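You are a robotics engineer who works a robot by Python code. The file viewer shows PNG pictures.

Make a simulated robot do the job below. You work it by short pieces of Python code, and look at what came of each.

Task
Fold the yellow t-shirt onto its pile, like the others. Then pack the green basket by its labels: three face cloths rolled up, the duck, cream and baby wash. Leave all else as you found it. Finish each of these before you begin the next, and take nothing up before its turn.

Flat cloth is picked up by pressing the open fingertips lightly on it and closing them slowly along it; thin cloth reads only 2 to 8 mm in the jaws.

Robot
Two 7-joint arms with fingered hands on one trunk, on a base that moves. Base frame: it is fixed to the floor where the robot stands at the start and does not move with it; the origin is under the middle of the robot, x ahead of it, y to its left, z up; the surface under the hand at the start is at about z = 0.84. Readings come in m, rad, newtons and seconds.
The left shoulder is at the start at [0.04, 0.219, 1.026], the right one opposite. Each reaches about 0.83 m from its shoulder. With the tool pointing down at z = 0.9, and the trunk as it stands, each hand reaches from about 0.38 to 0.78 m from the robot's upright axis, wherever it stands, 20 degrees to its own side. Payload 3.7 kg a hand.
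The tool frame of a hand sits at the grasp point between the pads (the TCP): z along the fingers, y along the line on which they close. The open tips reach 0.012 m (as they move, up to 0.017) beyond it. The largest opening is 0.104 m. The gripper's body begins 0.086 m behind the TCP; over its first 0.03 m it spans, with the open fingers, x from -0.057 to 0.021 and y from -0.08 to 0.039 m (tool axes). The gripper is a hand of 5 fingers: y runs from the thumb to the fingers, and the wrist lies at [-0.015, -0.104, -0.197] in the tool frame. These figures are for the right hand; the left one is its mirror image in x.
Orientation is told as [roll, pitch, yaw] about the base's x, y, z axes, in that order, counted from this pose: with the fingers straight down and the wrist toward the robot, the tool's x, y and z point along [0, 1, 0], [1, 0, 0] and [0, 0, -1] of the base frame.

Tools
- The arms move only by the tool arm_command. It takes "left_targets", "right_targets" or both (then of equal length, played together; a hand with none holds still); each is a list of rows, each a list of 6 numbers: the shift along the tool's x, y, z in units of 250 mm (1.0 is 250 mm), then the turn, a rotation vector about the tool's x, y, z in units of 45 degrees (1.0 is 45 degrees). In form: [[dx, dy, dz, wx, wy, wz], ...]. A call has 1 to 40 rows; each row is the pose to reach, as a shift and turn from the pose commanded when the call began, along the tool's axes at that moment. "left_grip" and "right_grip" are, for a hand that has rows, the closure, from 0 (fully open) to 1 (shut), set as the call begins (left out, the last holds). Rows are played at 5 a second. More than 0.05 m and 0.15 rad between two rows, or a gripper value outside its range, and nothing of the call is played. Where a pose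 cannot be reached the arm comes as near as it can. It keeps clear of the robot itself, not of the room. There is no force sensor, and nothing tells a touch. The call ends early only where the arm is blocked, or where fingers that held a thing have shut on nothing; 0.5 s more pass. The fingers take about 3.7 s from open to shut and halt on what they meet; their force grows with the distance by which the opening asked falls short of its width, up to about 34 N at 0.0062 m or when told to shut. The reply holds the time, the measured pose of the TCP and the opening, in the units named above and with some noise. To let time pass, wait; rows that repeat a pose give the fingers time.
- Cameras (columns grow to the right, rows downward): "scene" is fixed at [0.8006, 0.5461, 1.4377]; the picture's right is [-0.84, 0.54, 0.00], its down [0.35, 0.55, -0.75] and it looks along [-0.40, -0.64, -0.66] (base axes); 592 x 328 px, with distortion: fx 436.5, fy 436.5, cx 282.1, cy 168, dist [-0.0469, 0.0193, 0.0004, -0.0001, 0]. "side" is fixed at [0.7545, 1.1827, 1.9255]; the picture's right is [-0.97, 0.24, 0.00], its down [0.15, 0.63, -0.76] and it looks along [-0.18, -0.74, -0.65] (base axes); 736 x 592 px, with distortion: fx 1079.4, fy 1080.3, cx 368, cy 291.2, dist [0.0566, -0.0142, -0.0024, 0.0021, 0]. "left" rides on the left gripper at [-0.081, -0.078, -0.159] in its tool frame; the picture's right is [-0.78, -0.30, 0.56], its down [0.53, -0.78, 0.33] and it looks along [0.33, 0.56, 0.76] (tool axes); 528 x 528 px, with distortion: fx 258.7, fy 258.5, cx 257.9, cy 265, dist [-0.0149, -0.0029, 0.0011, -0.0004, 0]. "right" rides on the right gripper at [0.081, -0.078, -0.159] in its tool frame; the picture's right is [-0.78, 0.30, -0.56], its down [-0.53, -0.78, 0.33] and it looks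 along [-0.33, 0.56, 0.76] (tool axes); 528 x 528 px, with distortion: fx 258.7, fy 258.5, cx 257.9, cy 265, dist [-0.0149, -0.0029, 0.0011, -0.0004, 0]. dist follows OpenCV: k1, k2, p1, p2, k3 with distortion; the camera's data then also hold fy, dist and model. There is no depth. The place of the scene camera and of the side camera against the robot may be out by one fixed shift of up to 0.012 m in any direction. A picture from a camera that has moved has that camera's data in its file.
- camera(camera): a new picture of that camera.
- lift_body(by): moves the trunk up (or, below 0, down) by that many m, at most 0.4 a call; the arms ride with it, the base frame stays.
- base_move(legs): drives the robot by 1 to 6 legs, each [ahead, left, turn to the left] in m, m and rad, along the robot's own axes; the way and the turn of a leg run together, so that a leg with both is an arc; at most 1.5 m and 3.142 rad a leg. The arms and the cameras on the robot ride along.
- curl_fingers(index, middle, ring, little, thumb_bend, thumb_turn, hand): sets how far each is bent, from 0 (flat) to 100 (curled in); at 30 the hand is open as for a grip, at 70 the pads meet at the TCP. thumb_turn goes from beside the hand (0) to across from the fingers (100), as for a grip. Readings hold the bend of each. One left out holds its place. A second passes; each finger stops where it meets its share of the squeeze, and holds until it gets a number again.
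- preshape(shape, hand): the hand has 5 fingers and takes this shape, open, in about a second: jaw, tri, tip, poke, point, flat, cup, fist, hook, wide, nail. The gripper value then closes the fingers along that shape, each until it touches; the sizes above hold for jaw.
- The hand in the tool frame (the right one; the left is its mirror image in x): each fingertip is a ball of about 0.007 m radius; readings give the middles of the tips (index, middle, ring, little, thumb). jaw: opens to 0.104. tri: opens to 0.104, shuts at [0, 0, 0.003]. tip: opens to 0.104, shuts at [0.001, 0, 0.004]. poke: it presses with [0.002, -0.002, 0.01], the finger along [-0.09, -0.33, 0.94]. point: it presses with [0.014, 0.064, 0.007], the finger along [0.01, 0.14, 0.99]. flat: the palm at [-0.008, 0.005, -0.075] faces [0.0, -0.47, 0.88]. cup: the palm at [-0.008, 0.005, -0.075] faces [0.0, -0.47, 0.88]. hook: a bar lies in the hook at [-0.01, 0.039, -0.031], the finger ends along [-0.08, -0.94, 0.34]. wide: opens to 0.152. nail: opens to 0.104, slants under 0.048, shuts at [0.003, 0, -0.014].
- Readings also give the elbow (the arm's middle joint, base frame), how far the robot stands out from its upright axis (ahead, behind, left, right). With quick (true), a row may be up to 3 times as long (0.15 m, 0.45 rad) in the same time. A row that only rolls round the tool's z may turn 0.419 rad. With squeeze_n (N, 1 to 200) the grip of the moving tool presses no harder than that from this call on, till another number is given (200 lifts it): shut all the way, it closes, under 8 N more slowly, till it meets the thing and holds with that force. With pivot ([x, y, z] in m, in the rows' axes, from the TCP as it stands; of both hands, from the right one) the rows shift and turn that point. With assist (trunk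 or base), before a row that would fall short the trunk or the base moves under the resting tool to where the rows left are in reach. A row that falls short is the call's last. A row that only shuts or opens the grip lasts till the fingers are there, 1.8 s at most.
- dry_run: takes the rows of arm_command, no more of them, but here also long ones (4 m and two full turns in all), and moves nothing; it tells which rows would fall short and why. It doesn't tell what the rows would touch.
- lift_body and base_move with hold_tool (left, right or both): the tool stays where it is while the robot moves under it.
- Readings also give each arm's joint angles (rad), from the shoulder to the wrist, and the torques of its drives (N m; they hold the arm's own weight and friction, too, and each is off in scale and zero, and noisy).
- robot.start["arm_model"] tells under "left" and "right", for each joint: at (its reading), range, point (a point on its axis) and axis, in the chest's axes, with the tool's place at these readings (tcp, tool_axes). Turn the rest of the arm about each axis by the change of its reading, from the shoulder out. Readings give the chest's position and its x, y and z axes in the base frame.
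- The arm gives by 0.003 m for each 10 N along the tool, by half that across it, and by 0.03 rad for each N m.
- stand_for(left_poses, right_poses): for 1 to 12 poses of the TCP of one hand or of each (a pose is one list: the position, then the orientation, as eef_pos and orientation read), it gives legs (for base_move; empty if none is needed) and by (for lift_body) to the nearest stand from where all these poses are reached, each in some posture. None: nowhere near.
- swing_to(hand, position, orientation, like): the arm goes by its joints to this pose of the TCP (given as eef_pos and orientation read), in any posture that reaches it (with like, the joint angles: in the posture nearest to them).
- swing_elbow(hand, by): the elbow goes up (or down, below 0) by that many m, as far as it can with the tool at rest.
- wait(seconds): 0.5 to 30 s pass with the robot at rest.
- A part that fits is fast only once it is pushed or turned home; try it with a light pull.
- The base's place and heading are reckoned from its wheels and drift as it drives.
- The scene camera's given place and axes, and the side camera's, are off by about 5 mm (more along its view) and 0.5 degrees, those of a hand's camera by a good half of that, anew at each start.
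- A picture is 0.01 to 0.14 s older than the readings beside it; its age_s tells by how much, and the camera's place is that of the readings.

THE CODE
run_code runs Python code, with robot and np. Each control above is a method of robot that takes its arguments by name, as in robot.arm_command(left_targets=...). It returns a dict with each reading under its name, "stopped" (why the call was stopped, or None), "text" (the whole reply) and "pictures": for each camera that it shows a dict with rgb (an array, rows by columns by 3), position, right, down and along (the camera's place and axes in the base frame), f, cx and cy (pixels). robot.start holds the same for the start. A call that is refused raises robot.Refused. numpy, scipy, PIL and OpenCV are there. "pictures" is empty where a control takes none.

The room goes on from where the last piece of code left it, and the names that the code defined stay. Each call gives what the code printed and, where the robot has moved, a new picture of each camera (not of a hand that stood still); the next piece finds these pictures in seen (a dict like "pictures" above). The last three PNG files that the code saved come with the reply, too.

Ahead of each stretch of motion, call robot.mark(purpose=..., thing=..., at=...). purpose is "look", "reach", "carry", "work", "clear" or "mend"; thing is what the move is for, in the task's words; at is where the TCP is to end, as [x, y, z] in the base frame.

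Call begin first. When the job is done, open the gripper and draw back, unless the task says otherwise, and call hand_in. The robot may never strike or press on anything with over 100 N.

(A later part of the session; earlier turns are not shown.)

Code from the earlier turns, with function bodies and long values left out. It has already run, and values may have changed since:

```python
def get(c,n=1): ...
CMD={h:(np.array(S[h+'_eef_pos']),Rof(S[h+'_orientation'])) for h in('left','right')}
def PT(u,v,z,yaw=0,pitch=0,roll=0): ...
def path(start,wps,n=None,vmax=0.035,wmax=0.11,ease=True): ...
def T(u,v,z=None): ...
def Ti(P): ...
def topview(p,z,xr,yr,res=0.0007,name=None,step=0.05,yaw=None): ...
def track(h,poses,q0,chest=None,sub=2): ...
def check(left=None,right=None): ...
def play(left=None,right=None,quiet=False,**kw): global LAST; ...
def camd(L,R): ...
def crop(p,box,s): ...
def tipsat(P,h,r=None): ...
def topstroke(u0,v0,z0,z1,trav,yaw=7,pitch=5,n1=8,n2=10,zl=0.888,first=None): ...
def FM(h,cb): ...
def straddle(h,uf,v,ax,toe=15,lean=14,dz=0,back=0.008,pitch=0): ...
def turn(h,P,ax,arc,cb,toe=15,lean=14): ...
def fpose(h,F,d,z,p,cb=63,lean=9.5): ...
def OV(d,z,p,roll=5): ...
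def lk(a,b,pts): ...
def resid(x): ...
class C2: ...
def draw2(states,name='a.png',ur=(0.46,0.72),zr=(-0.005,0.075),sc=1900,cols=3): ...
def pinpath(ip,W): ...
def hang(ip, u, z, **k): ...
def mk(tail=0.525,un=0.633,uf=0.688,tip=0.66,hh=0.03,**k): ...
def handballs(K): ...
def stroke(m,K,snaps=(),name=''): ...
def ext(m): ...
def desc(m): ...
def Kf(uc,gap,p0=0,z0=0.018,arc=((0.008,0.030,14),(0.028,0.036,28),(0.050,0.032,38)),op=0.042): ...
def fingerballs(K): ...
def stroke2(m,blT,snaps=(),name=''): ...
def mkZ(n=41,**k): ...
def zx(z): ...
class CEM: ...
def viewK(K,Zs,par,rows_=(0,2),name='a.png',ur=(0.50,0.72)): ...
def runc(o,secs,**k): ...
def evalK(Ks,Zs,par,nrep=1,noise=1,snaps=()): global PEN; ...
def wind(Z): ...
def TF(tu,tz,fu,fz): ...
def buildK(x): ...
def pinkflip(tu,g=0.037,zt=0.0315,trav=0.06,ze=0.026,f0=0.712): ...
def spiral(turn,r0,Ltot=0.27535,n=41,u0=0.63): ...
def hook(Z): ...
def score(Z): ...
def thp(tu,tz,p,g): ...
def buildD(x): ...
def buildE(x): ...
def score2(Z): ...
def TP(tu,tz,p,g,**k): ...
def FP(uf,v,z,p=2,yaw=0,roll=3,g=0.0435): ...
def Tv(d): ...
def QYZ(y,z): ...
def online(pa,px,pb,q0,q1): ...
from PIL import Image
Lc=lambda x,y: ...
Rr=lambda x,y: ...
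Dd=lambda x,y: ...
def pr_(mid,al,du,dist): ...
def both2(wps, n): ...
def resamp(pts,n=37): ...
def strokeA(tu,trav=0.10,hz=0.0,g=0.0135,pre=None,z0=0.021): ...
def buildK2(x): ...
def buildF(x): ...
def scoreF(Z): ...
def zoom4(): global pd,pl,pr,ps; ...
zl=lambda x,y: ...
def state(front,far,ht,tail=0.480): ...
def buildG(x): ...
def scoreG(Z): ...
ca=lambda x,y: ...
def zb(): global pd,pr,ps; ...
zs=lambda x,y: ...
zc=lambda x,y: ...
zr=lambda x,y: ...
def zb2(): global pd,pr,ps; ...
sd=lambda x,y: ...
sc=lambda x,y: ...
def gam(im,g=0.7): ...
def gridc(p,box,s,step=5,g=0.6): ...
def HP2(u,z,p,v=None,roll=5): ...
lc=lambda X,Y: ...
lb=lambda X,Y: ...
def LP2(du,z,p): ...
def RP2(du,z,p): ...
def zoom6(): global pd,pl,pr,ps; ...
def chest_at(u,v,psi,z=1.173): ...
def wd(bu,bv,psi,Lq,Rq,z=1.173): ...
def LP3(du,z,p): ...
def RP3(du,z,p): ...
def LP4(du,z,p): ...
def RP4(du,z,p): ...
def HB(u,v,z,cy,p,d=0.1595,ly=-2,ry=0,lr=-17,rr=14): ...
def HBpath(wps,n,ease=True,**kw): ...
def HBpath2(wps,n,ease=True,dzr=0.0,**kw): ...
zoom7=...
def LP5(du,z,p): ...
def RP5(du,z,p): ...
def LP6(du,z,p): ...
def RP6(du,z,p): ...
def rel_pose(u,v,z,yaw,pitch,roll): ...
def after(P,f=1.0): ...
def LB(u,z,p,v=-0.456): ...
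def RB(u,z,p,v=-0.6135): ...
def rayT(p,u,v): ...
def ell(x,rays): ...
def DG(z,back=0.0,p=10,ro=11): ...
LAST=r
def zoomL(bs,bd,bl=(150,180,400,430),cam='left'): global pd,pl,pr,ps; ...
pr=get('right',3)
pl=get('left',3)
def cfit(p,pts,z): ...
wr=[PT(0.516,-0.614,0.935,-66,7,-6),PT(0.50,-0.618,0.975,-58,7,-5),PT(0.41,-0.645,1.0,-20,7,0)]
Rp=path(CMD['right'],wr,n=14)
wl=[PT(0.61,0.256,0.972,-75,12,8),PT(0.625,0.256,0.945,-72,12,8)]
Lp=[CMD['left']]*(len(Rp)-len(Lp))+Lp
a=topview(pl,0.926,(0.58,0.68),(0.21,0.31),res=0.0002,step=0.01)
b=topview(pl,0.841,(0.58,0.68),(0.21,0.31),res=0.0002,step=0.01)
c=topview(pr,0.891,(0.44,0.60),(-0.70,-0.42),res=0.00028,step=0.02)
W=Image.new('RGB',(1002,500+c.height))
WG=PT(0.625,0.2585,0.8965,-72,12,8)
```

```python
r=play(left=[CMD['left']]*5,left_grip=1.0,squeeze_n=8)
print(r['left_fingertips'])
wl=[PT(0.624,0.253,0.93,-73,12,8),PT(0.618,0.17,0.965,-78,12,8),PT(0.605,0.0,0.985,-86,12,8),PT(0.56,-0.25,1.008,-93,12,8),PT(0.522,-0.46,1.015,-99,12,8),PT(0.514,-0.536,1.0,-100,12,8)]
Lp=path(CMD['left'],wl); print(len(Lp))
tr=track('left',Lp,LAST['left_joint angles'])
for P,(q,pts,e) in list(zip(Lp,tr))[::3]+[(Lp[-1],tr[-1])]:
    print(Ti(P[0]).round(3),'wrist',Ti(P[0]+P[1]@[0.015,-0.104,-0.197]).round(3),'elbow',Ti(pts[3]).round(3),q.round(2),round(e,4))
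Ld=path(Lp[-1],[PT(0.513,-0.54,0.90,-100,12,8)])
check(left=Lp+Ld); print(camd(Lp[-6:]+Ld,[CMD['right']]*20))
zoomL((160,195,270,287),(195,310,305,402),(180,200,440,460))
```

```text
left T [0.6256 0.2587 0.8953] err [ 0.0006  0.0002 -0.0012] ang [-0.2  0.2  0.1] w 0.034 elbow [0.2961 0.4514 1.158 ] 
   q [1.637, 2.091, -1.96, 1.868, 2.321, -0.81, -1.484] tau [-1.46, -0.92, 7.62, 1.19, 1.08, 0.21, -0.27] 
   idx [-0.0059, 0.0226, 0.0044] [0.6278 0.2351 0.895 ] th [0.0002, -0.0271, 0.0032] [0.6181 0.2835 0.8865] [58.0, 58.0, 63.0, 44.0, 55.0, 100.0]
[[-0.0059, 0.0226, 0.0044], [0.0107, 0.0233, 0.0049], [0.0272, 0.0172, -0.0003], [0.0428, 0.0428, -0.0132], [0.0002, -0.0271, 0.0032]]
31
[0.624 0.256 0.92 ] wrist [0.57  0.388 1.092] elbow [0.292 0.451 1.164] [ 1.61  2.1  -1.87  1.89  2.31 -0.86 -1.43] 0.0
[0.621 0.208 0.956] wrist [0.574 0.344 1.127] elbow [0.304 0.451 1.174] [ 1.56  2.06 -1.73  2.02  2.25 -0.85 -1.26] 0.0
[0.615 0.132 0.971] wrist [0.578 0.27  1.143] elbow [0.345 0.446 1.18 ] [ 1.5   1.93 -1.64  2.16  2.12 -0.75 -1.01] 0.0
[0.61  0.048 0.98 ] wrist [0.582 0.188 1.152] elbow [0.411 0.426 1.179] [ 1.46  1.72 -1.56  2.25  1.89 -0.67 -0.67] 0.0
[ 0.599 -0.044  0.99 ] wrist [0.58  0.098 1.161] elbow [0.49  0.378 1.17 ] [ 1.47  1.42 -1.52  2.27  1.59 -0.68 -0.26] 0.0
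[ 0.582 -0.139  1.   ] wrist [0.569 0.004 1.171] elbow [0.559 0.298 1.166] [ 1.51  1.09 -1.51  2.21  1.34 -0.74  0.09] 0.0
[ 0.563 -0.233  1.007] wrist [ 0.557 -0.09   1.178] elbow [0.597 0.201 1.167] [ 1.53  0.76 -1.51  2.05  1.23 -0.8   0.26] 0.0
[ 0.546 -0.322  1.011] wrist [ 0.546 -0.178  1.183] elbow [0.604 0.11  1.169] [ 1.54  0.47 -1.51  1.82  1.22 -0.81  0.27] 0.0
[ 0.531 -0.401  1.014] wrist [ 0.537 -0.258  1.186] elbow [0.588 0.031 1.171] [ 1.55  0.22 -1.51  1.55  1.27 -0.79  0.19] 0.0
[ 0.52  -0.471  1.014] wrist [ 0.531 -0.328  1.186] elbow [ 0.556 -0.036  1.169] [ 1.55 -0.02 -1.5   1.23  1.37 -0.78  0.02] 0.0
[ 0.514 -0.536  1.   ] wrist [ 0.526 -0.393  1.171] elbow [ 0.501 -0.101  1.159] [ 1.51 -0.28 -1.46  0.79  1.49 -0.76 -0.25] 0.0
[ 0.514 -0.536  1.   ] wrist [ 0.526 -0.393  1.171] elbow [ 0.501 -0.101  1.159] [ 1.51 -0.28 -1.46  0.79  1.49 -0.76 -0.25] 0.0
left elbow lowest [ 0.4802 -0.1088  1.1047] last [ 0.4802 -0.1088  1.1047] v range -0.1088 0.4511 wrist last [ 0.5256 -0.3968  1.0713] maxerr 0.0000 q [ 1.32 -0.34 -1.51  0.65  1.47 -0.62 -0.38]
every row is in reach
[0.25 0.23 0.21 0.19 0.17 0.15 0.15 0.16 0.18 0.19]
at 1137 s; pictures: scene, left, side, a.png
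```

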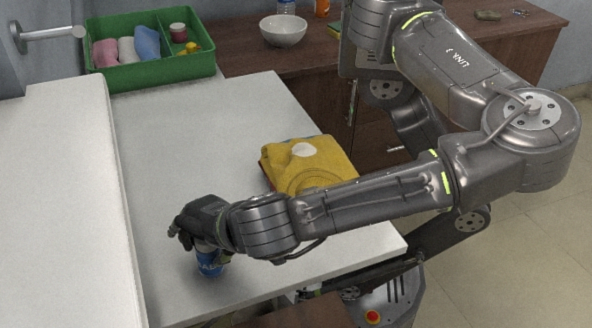

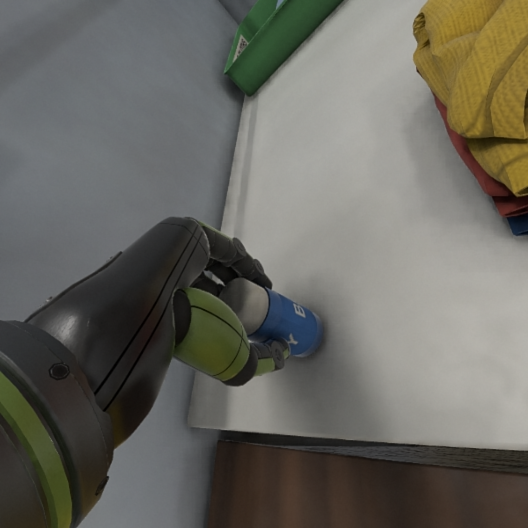

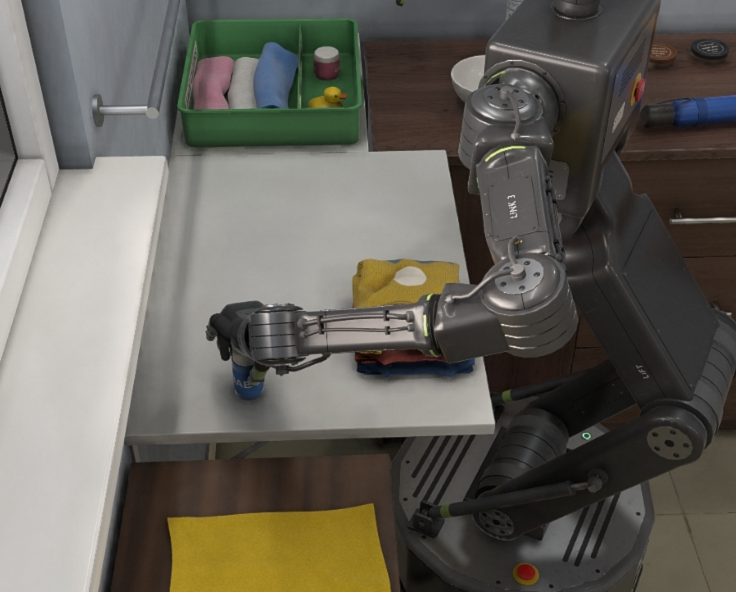

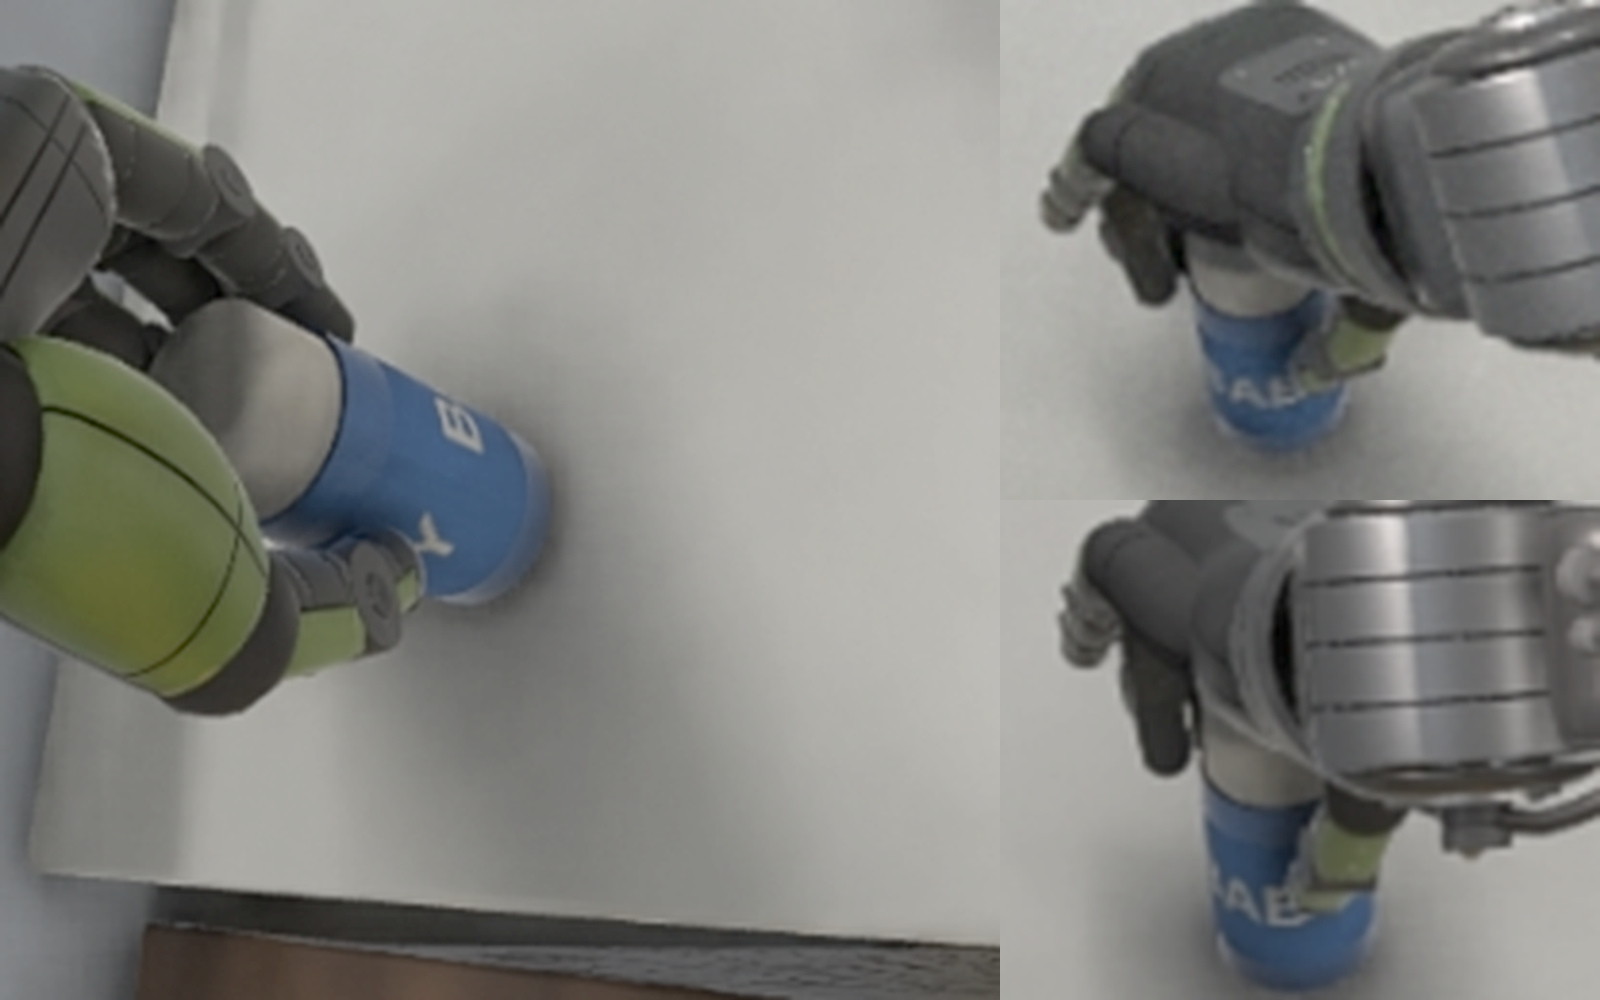

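```python
robot.mark(purpose='carry',thing='baby wash',at=list(map(float,T(0.513,-0.54,0.90))))
r=play(left=Lp)
zoom7((95,0,265,115),(185,0,405,175))
a=topview(pl,0.891,(0.42,0.62),(-0.72,-0.38),res=0.00035,step=0.02)
gam(a,0.7).save('b.png')
print(tipsat(PT(0.513,-0.54,0.90,-100,12,8),'left').round(3))
```

```text
left T [ 0.5159 -0.5374  0.9988] err [ 0.0019 -0.0014 -0.0012] ang [0.1 0.2 0.2] w 0.034 elbow [ 0.5064 -0.0975  1.1572] 
   q [1.504, -0.269, -1.442, 0.824, 1.461, -0.766, -0.222] tau [10.9, -0.85, 6.38, 1.28, 0.08, 0.99, -0.22] 
   idx [-0.0055, 0.0222, 0.0044] [ 0.5072 -0.5591  0.9984] th [-0.0006, -0.0266, 0.0024] [ 0.5199 -0.5122  0.9909] [58.0, 59.0, 63.0, 44.0, 55.0, 100.0]
[[ 0.504 -0.562  0.9  ]
 [ 0.521 -0.564  0.903]
 [ 0.537 -0.56   0.908]
 [ 0.546 -0.584  0.928]
 [ 0.517 -0.515  0.892]]
at 1143 s; pictures: scene, left, side, a.png, b.png
```

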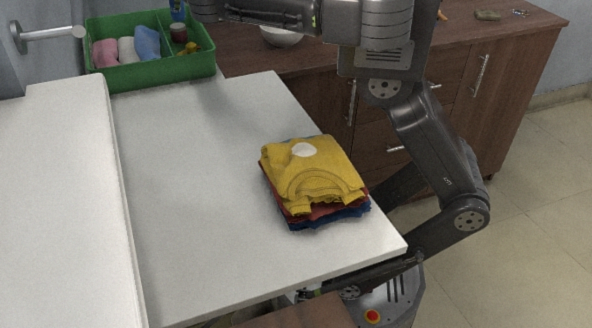

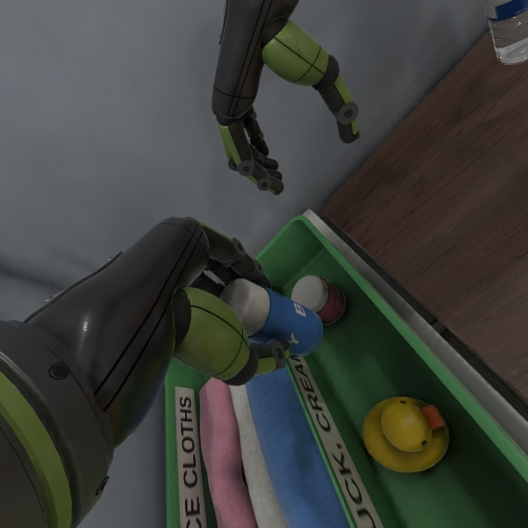

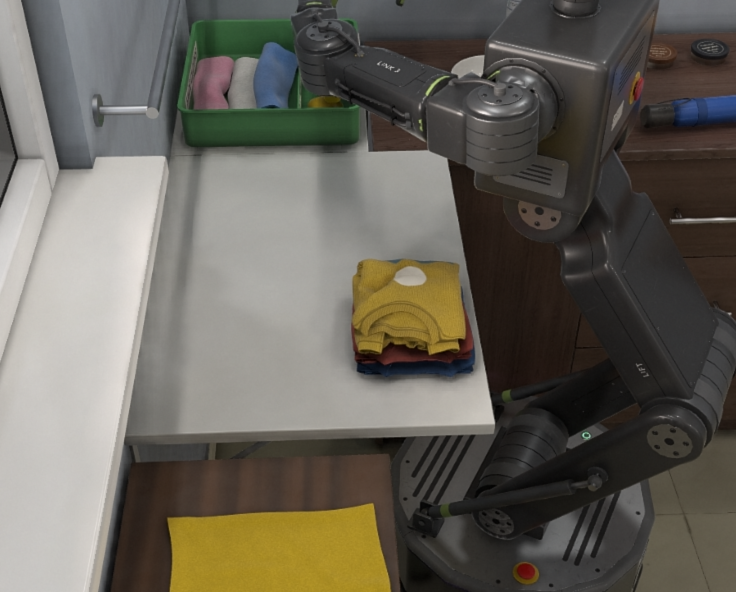

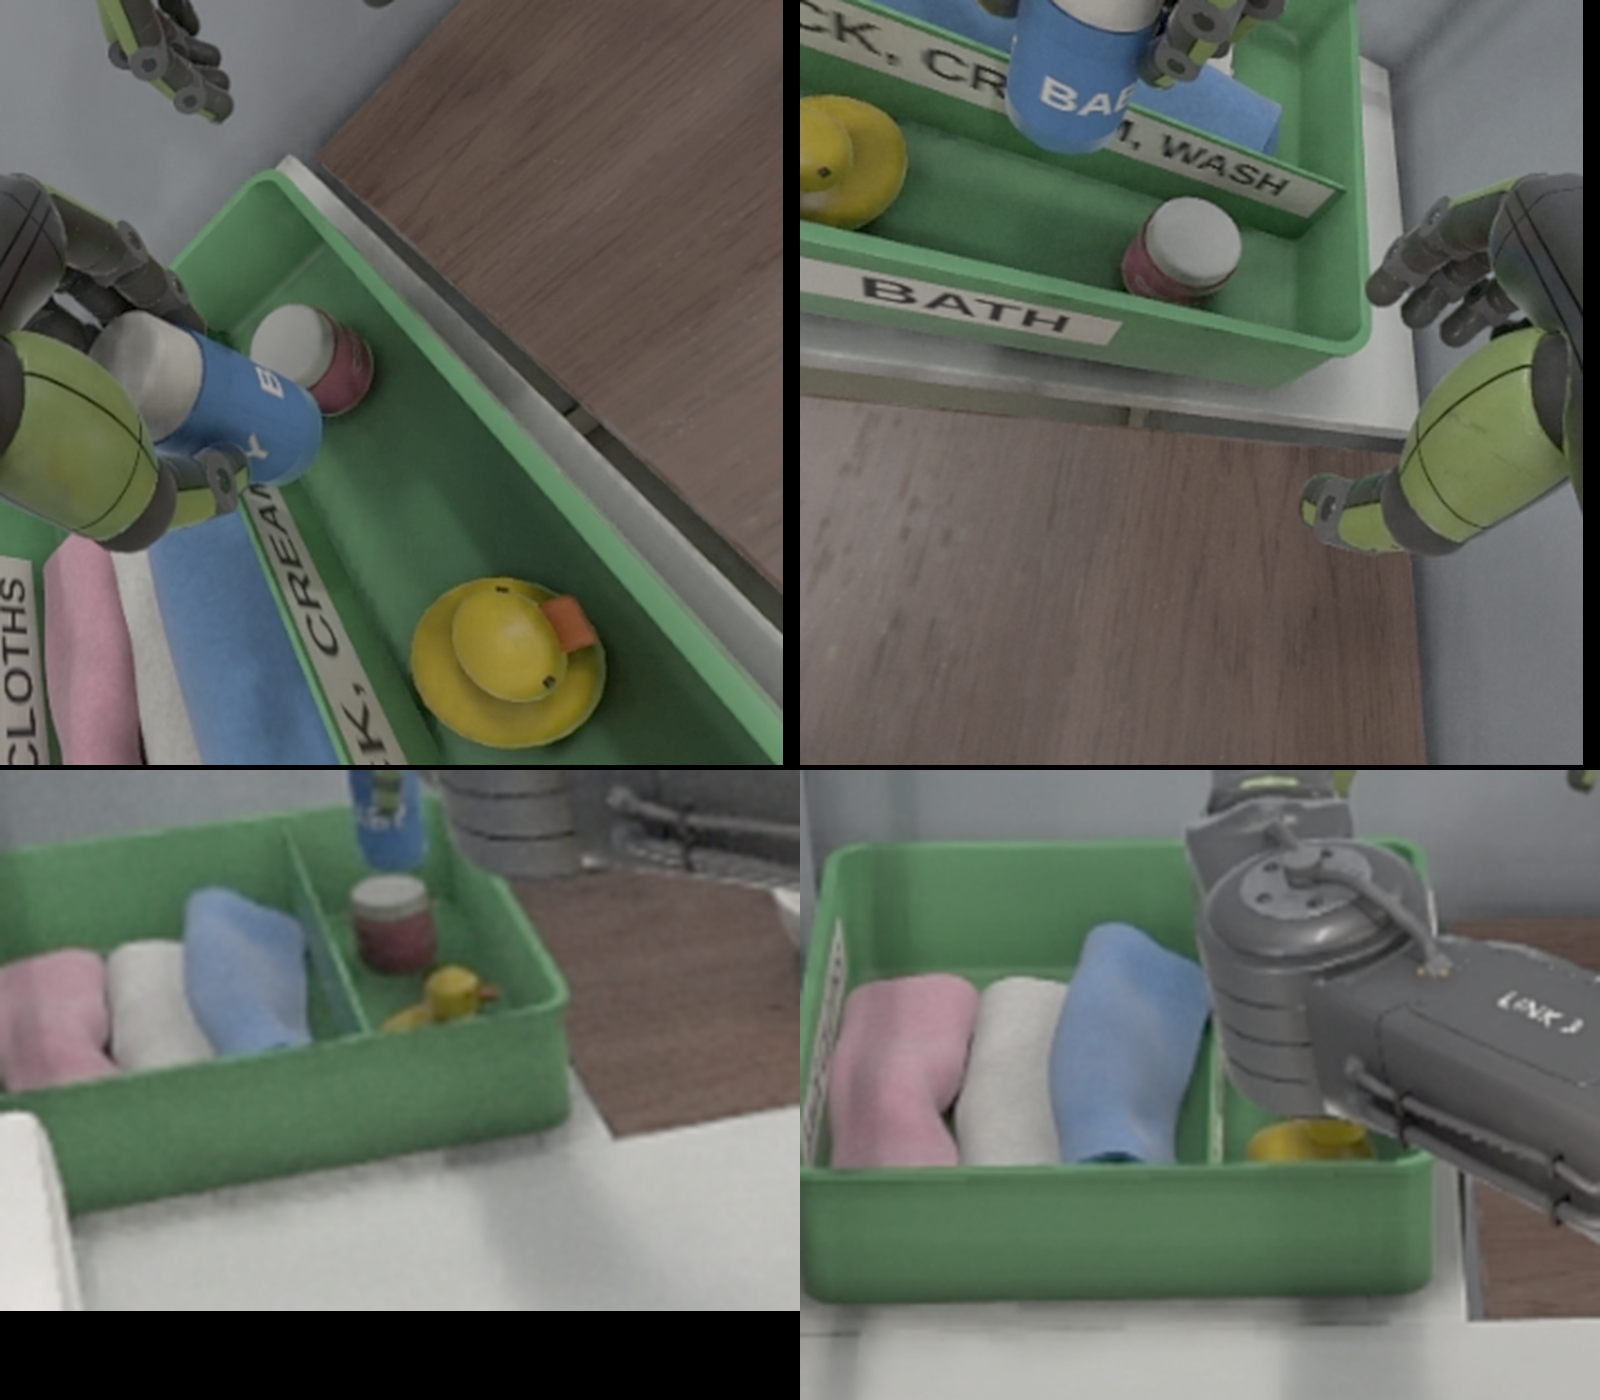

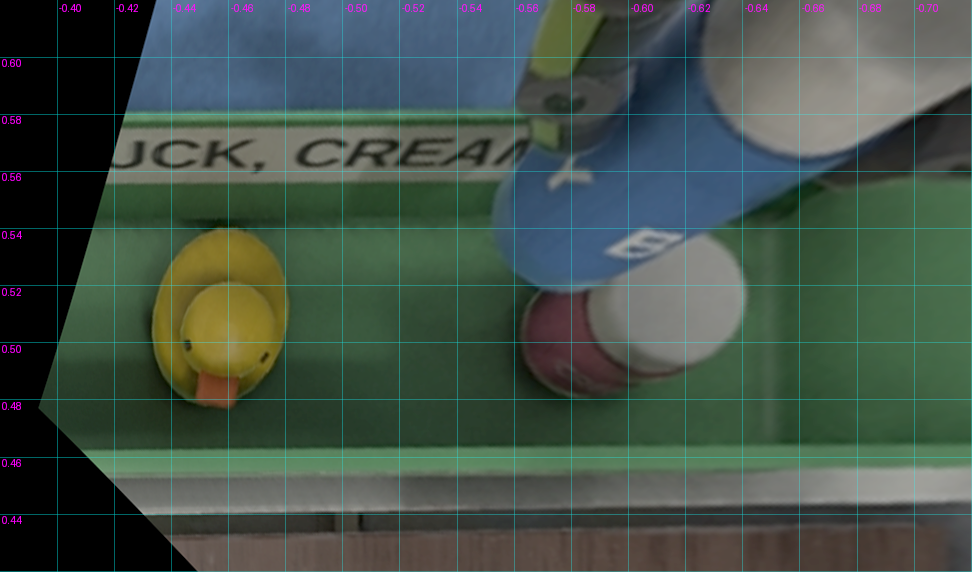

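```python
WP=PT(0.512,-0.54,0.8995,-100,12,8)
r=play(left=path(CMD['left'],[WP],n=9))
zoom7((95,0,265,115),(185,0,405,175))
gam(crop(pr,(0,90,260,320),4.5),0.65).save('b.png')
```

```text
left T [ 0.5137 -0.542   0.8993] err [ 0.0017 -0.002  -0.0002] ang [-0.1  0.1  0.3] w 0.0337 elbow [ 0.4855 -0.1053  1.104 ] 
   q [1.325, -0.325, -1.508, 0.691, 1.435, -0.616, -0.337] tau [9.9, -3.29, 5.08, 1.65, 0.36, 0.5, -0.28] 
   idx [-0.0054, 0.0218, 0.0039] [ 0.5052 -0.5632  0.8994] th [-0.0005, -0.0272, 0.0034] [ 0.518  -0.5165  0.8902] [58.0, 58.0, 63.0, 44.0, 55.0, 100.0]
at 1146 s; pictures: scene, left, side, a.png, b.png
```

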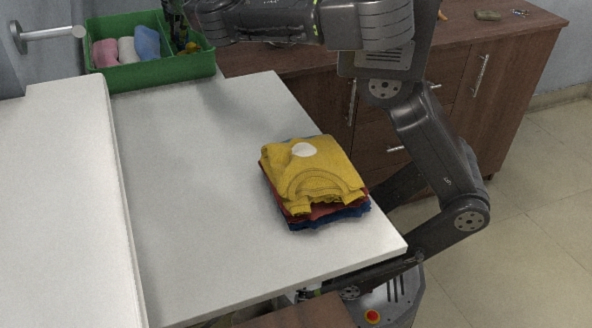

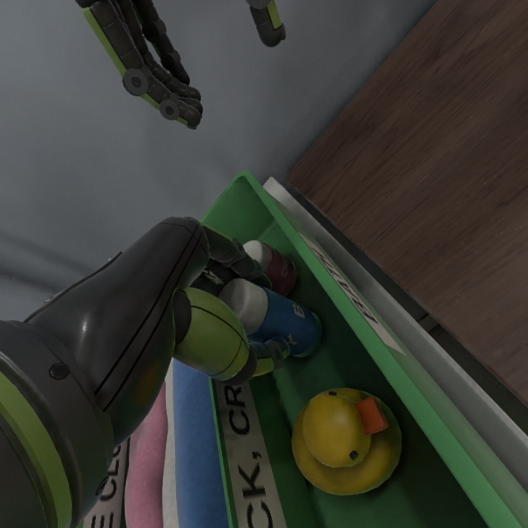

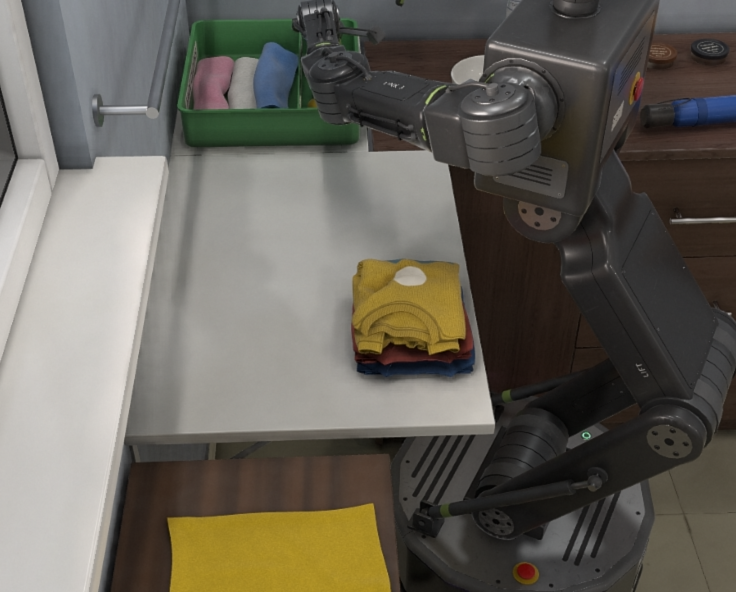

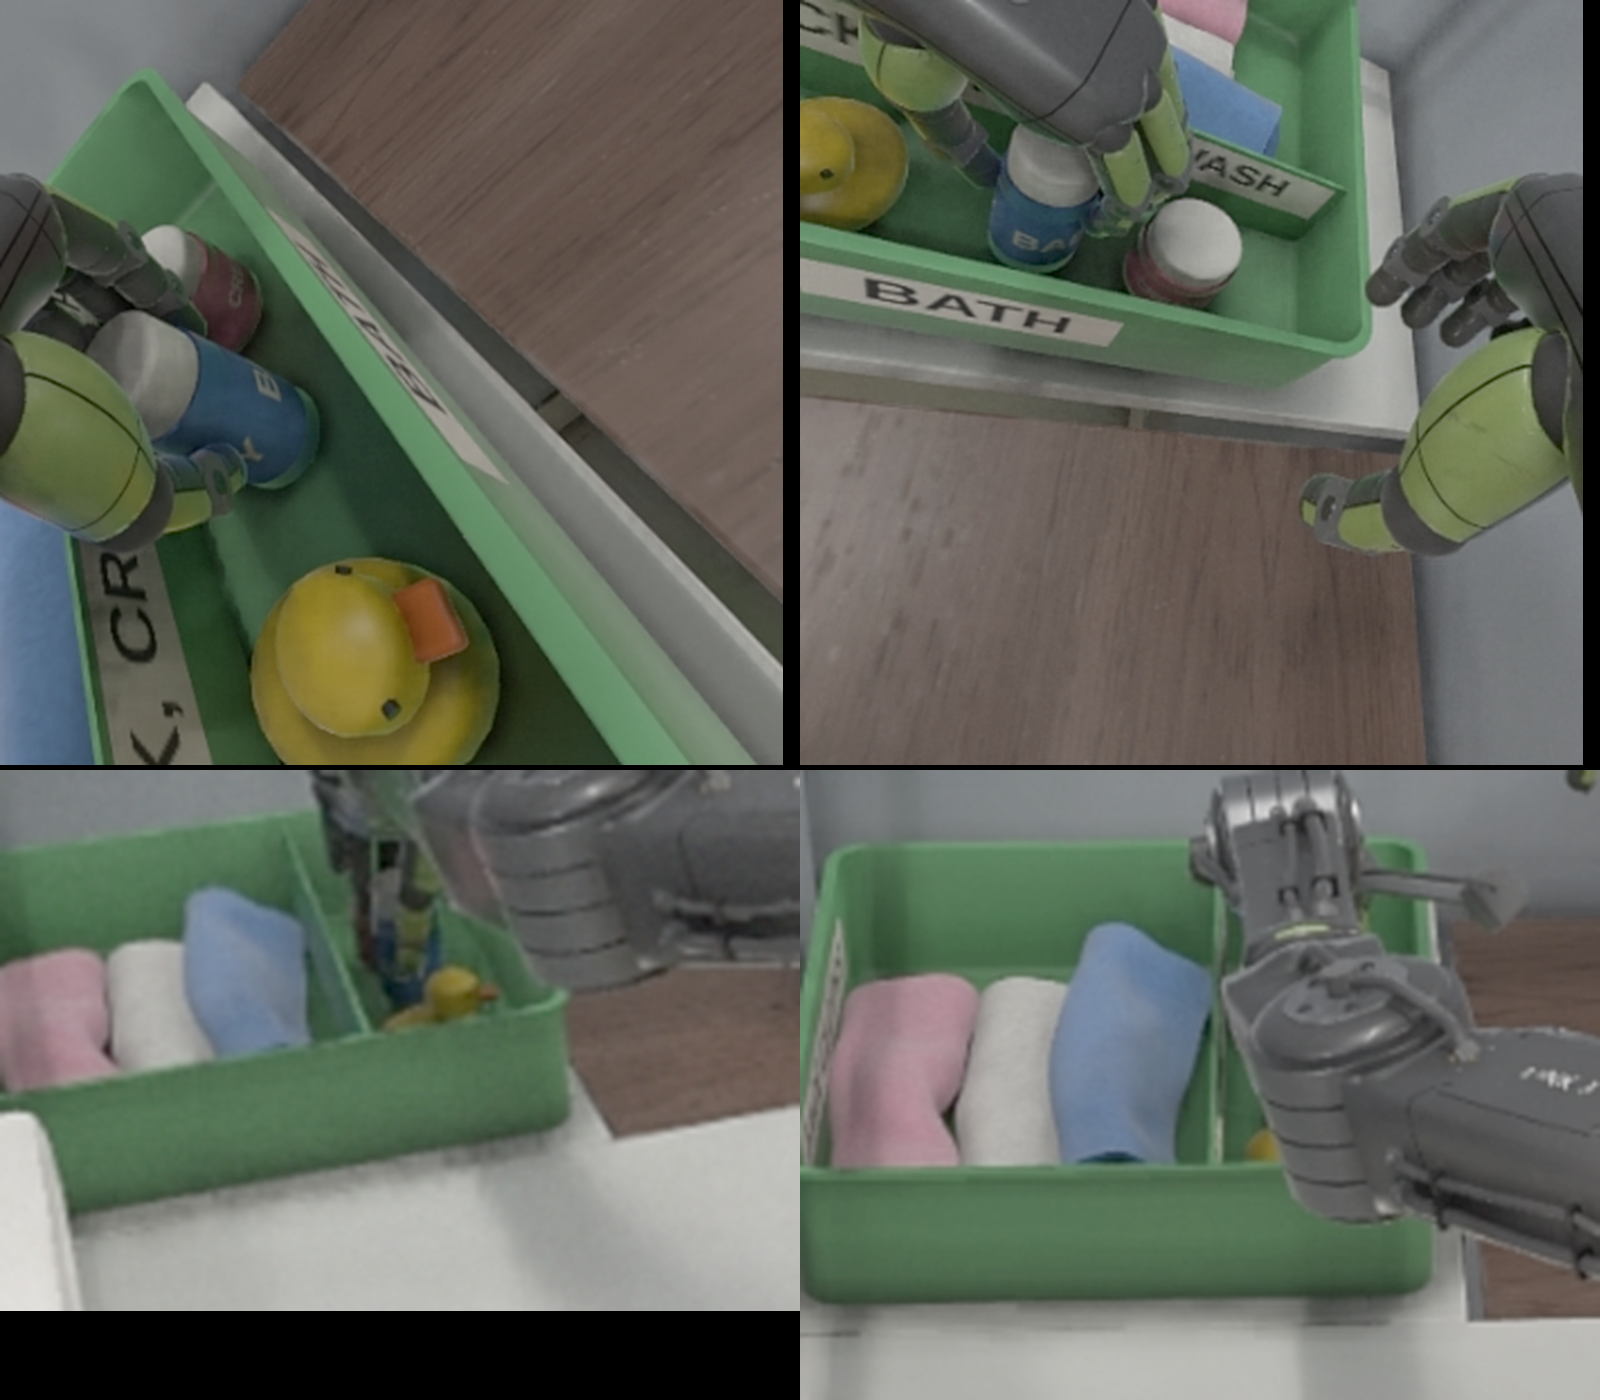

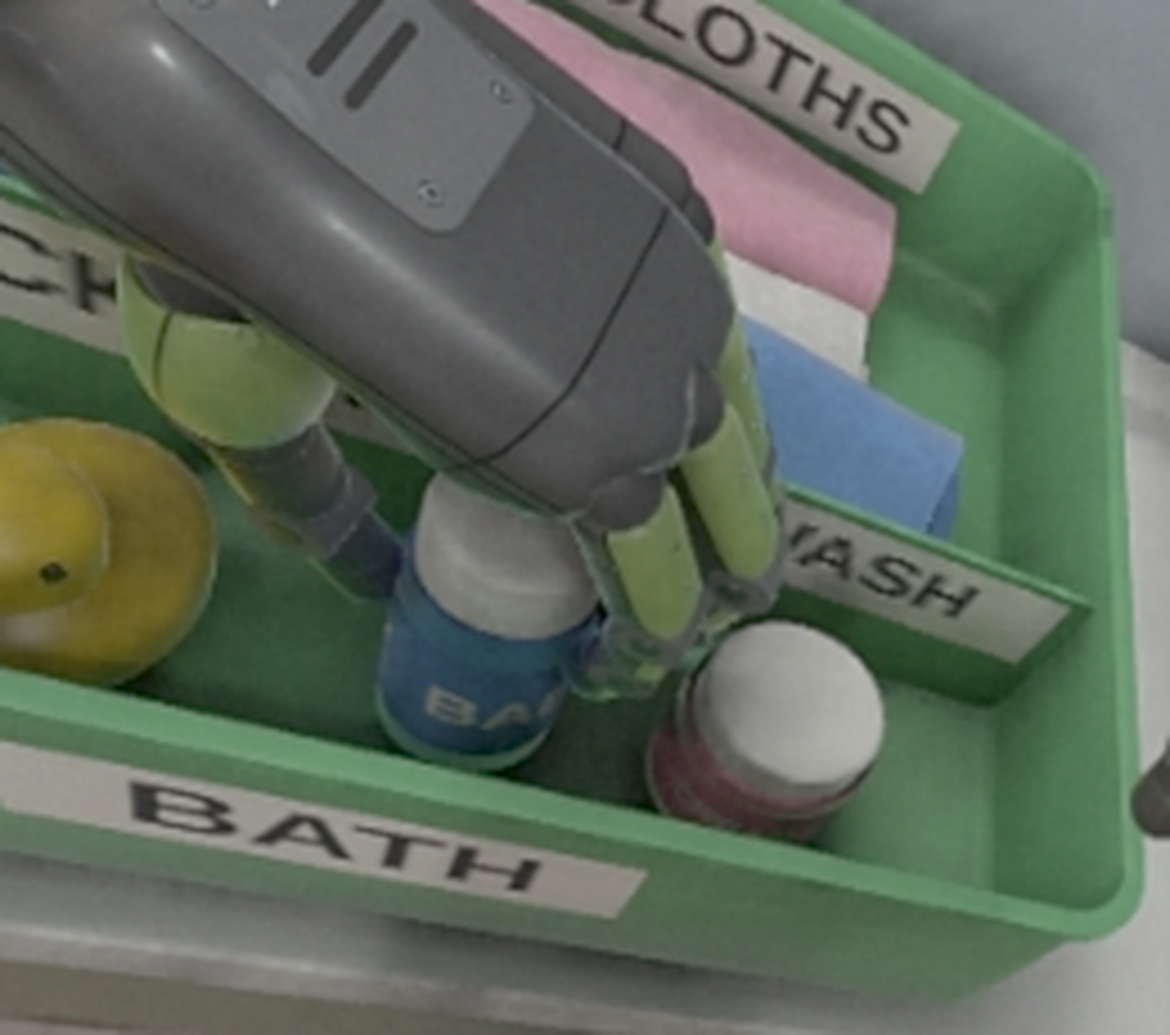

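```python
robot.mark(purpose='clear',thing='baby wash',at=list(map(float,T(0.53,-0.20,1.03))))
r=play(left=[CMD['left']]*3,left_grip=0.43)
zoom7((95,0,265,115),(185,0,405,175))
```

```text
left T [ 0.5137 -0.5393  0.8996] err [0.0017 0.0007 0.0001] ang [-0.1  0.   0.3] w 0.0611 elbow [ 0.4902 -0.1029  1.1041] 
   q [1.326, -0.309, -1.515, 0.723, 1.419, -0.614, -0.309] tau [10.37, -2.96, 5.7, 1.73, 0.39, 0.74, -0.31] 
   idx [-0.0057, 0.0366, 0.0039] [ 0.5025 -0.5747  0.9027] th [0.0004, -0.0382, 0.0037] [ 0.5207 -0.5034  0.8881] [47.0, 47.0, 47.0, 47.0, 46.0, 99.0]
at 1148 s; pictures: scene, left, side, a.png
```

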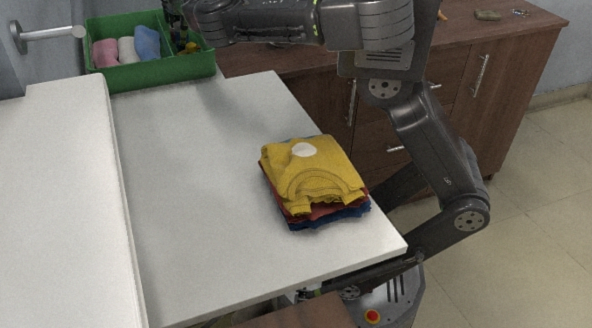

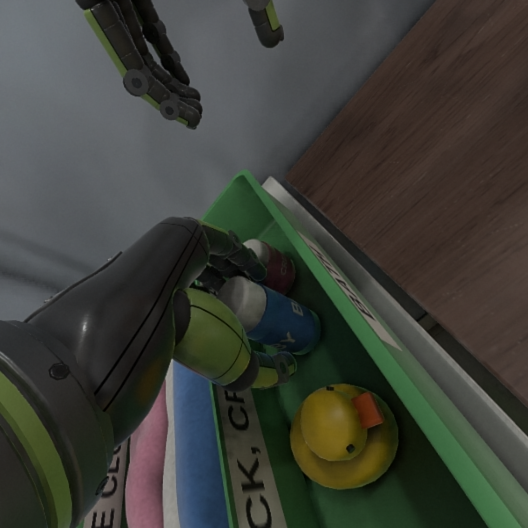

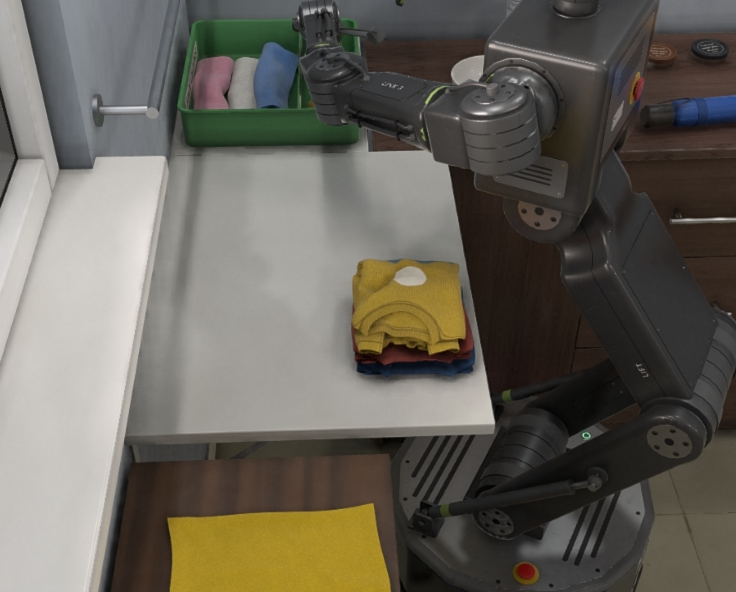

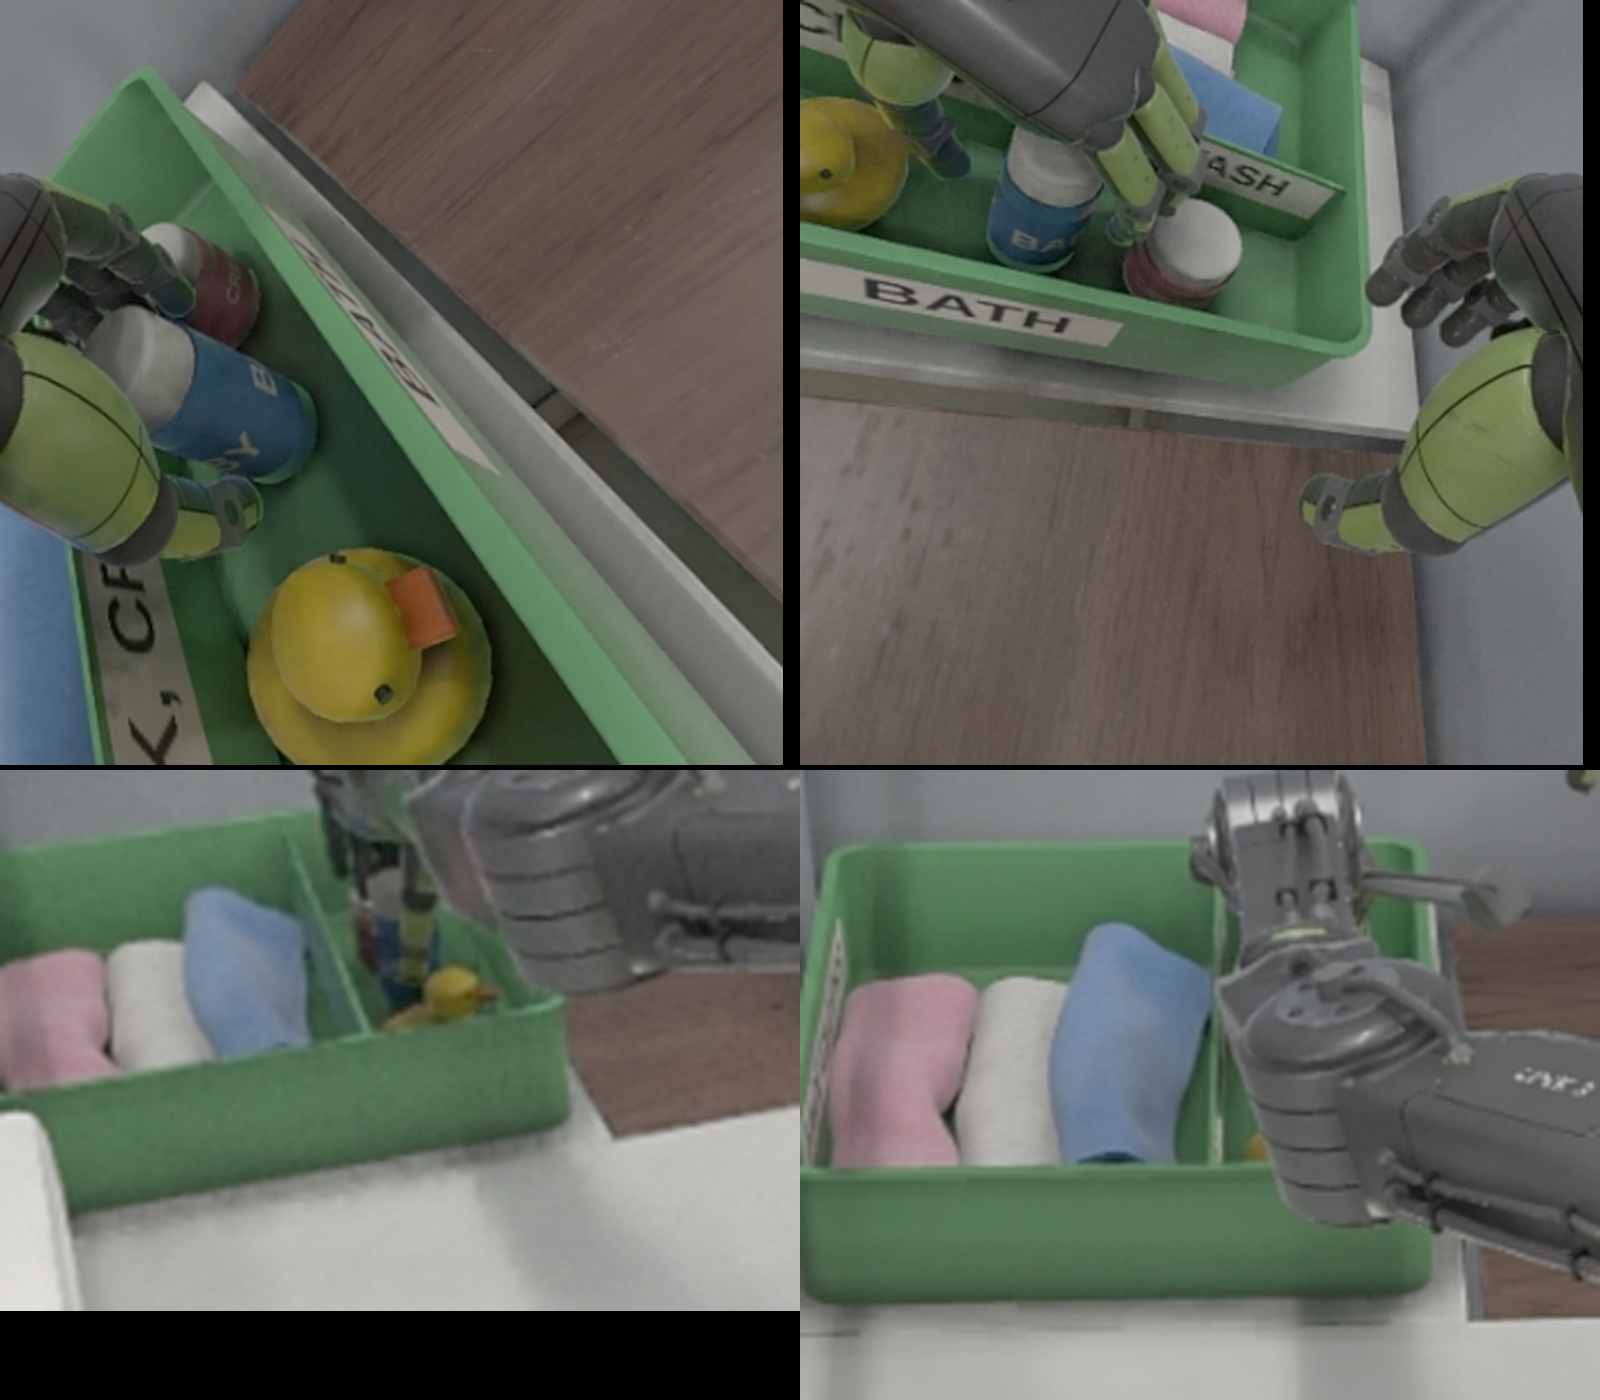

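```python
wl=[PT(0.512,-0.541,0.955,-100,12,8),PT(0.514,-0.52,0.995,-99,12,8),PT(0.535,-0.33,1.035,-92,12,8),PT(0.565,-0.12,1.04,-86,12,8)]
Lp=path(CMD['left'],wl); print(len(Lp))
Rp=path(CMD['right'],[PT(0.365,-0.635,1.04,-20,7,0)],n=8); Rp=[CMD['right']]*5+Rp; Rp=Rp+[Rp[-1]]*(len(Lp)-len(Rp))
print([Ti(p[0]).round(3) for p in Lp[:7]])
if check(Lp,Rp):
    robot.mark(purpose='clear',thing='baby wash',at=list(map(float,Lp[-1][0])))
    r=play(left=Lp[:5],quiet=True)
    r=play(left=Lp[5:],right=Rp[5:],left_grip=0.0,right_grip=0.0)
    ps=get('scene',4); pd=get('side',4); pr=get('right',3); pl=get('left',3)
    W=Image.new('RGB',(1600,1400))
    W.paste(crop(pd,(170,0,390,165),800/220),(0,0)); W.paste(crop(pd,(330,240,500,390),4),(800,0)); W.paste(crop(pr,(0,0,300,290),800/300),(0,620)); W.paste(crop(pl,(150,0,528,365),800/378),(800,620)); gam(W,0.75).save('a.png')
```

```text
19
[array([ 0.512, -0.541,  0.922]), array([ 0.512, -0.541,  0.944]), array([ 0.512, -0.539,  0.966]), array([ 0.513, -0.526,  0.99 ]), array([ 0.515, -0.509,  1.001]), array([ 0.517, -0.487,  1.01 ]), array([ 0.52 , -0.459,  1.018])]
left elbow lowest [ 0.4923 -0.1067  1.1152] last [0.5456 0.3142 1.1849] v range -0.1067 0.3142 wrist last [0.5425 0.022  1.2113] maxerr 0.0000 q [ 1.62  1.17 -1.48  2.33  1.38 -0.83  0.22]
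right elbow lowest [-0.0031 -0.5645  1.1584] last [-0.0442 -0.55    1.1748] v range -0.5645 -0.55 wrist last [ 0.2399 -0.6053  1.223 ] maxerr 0.0001 q [ 1.3   1.56 -1.13  1.92  1.44 -0.99  0.27]
every row is in reach
left T [ 0.5656 -0.1191  1.0392] err [ 0.0006  0.0009 -0.0008] ang [-0.2  0.2  0. ] w 0.0962 elbow [0.5479 0.3167 1.184 ] 
   q [1.635, 1.161, -1.492, 2.328, 1.374, -0.831, 0.234] tau [5.22, -0.67, 6.94, -0.62, -0.35, 0.73, -0.23] 
   idx [-0.0058, 0.0592, 0.0026] [ 0.5644 -0.1779  1.0484] th [0.0003, -0.0592, 0.0012] [ 0.562  -0.0615  1.0256] [30.0, 30.0, 30.0, 30.0, 36.0, 97.0]
right T [ 0.3663 -0.6343  1.0402] err [0.0013 0.0007 0.0002] ang [ 0.1  0.1 -0.2] w 0.0988 elbow [-0.043  -0.5453  1.1761] 
   q [1.286, 1.564, -1.115, 1.913, 1.442, -0.986, 0.262] tau [6.83, 3.49, 6.1, -0.66, -0.17, 0.93, 0.06] 
   idx [0.0052, 0.0589, 0.003] [ 0.4233 -0.6497  1.0443] th [-0.0004, -0.06, 0.0021] [ 0.3105 -0.6141  1.0309] [30.0, 30.0, 30.0, 31.0, 34.0, 98.0]
at 1160 s; pictures: scene, right, left, side, a.png
```

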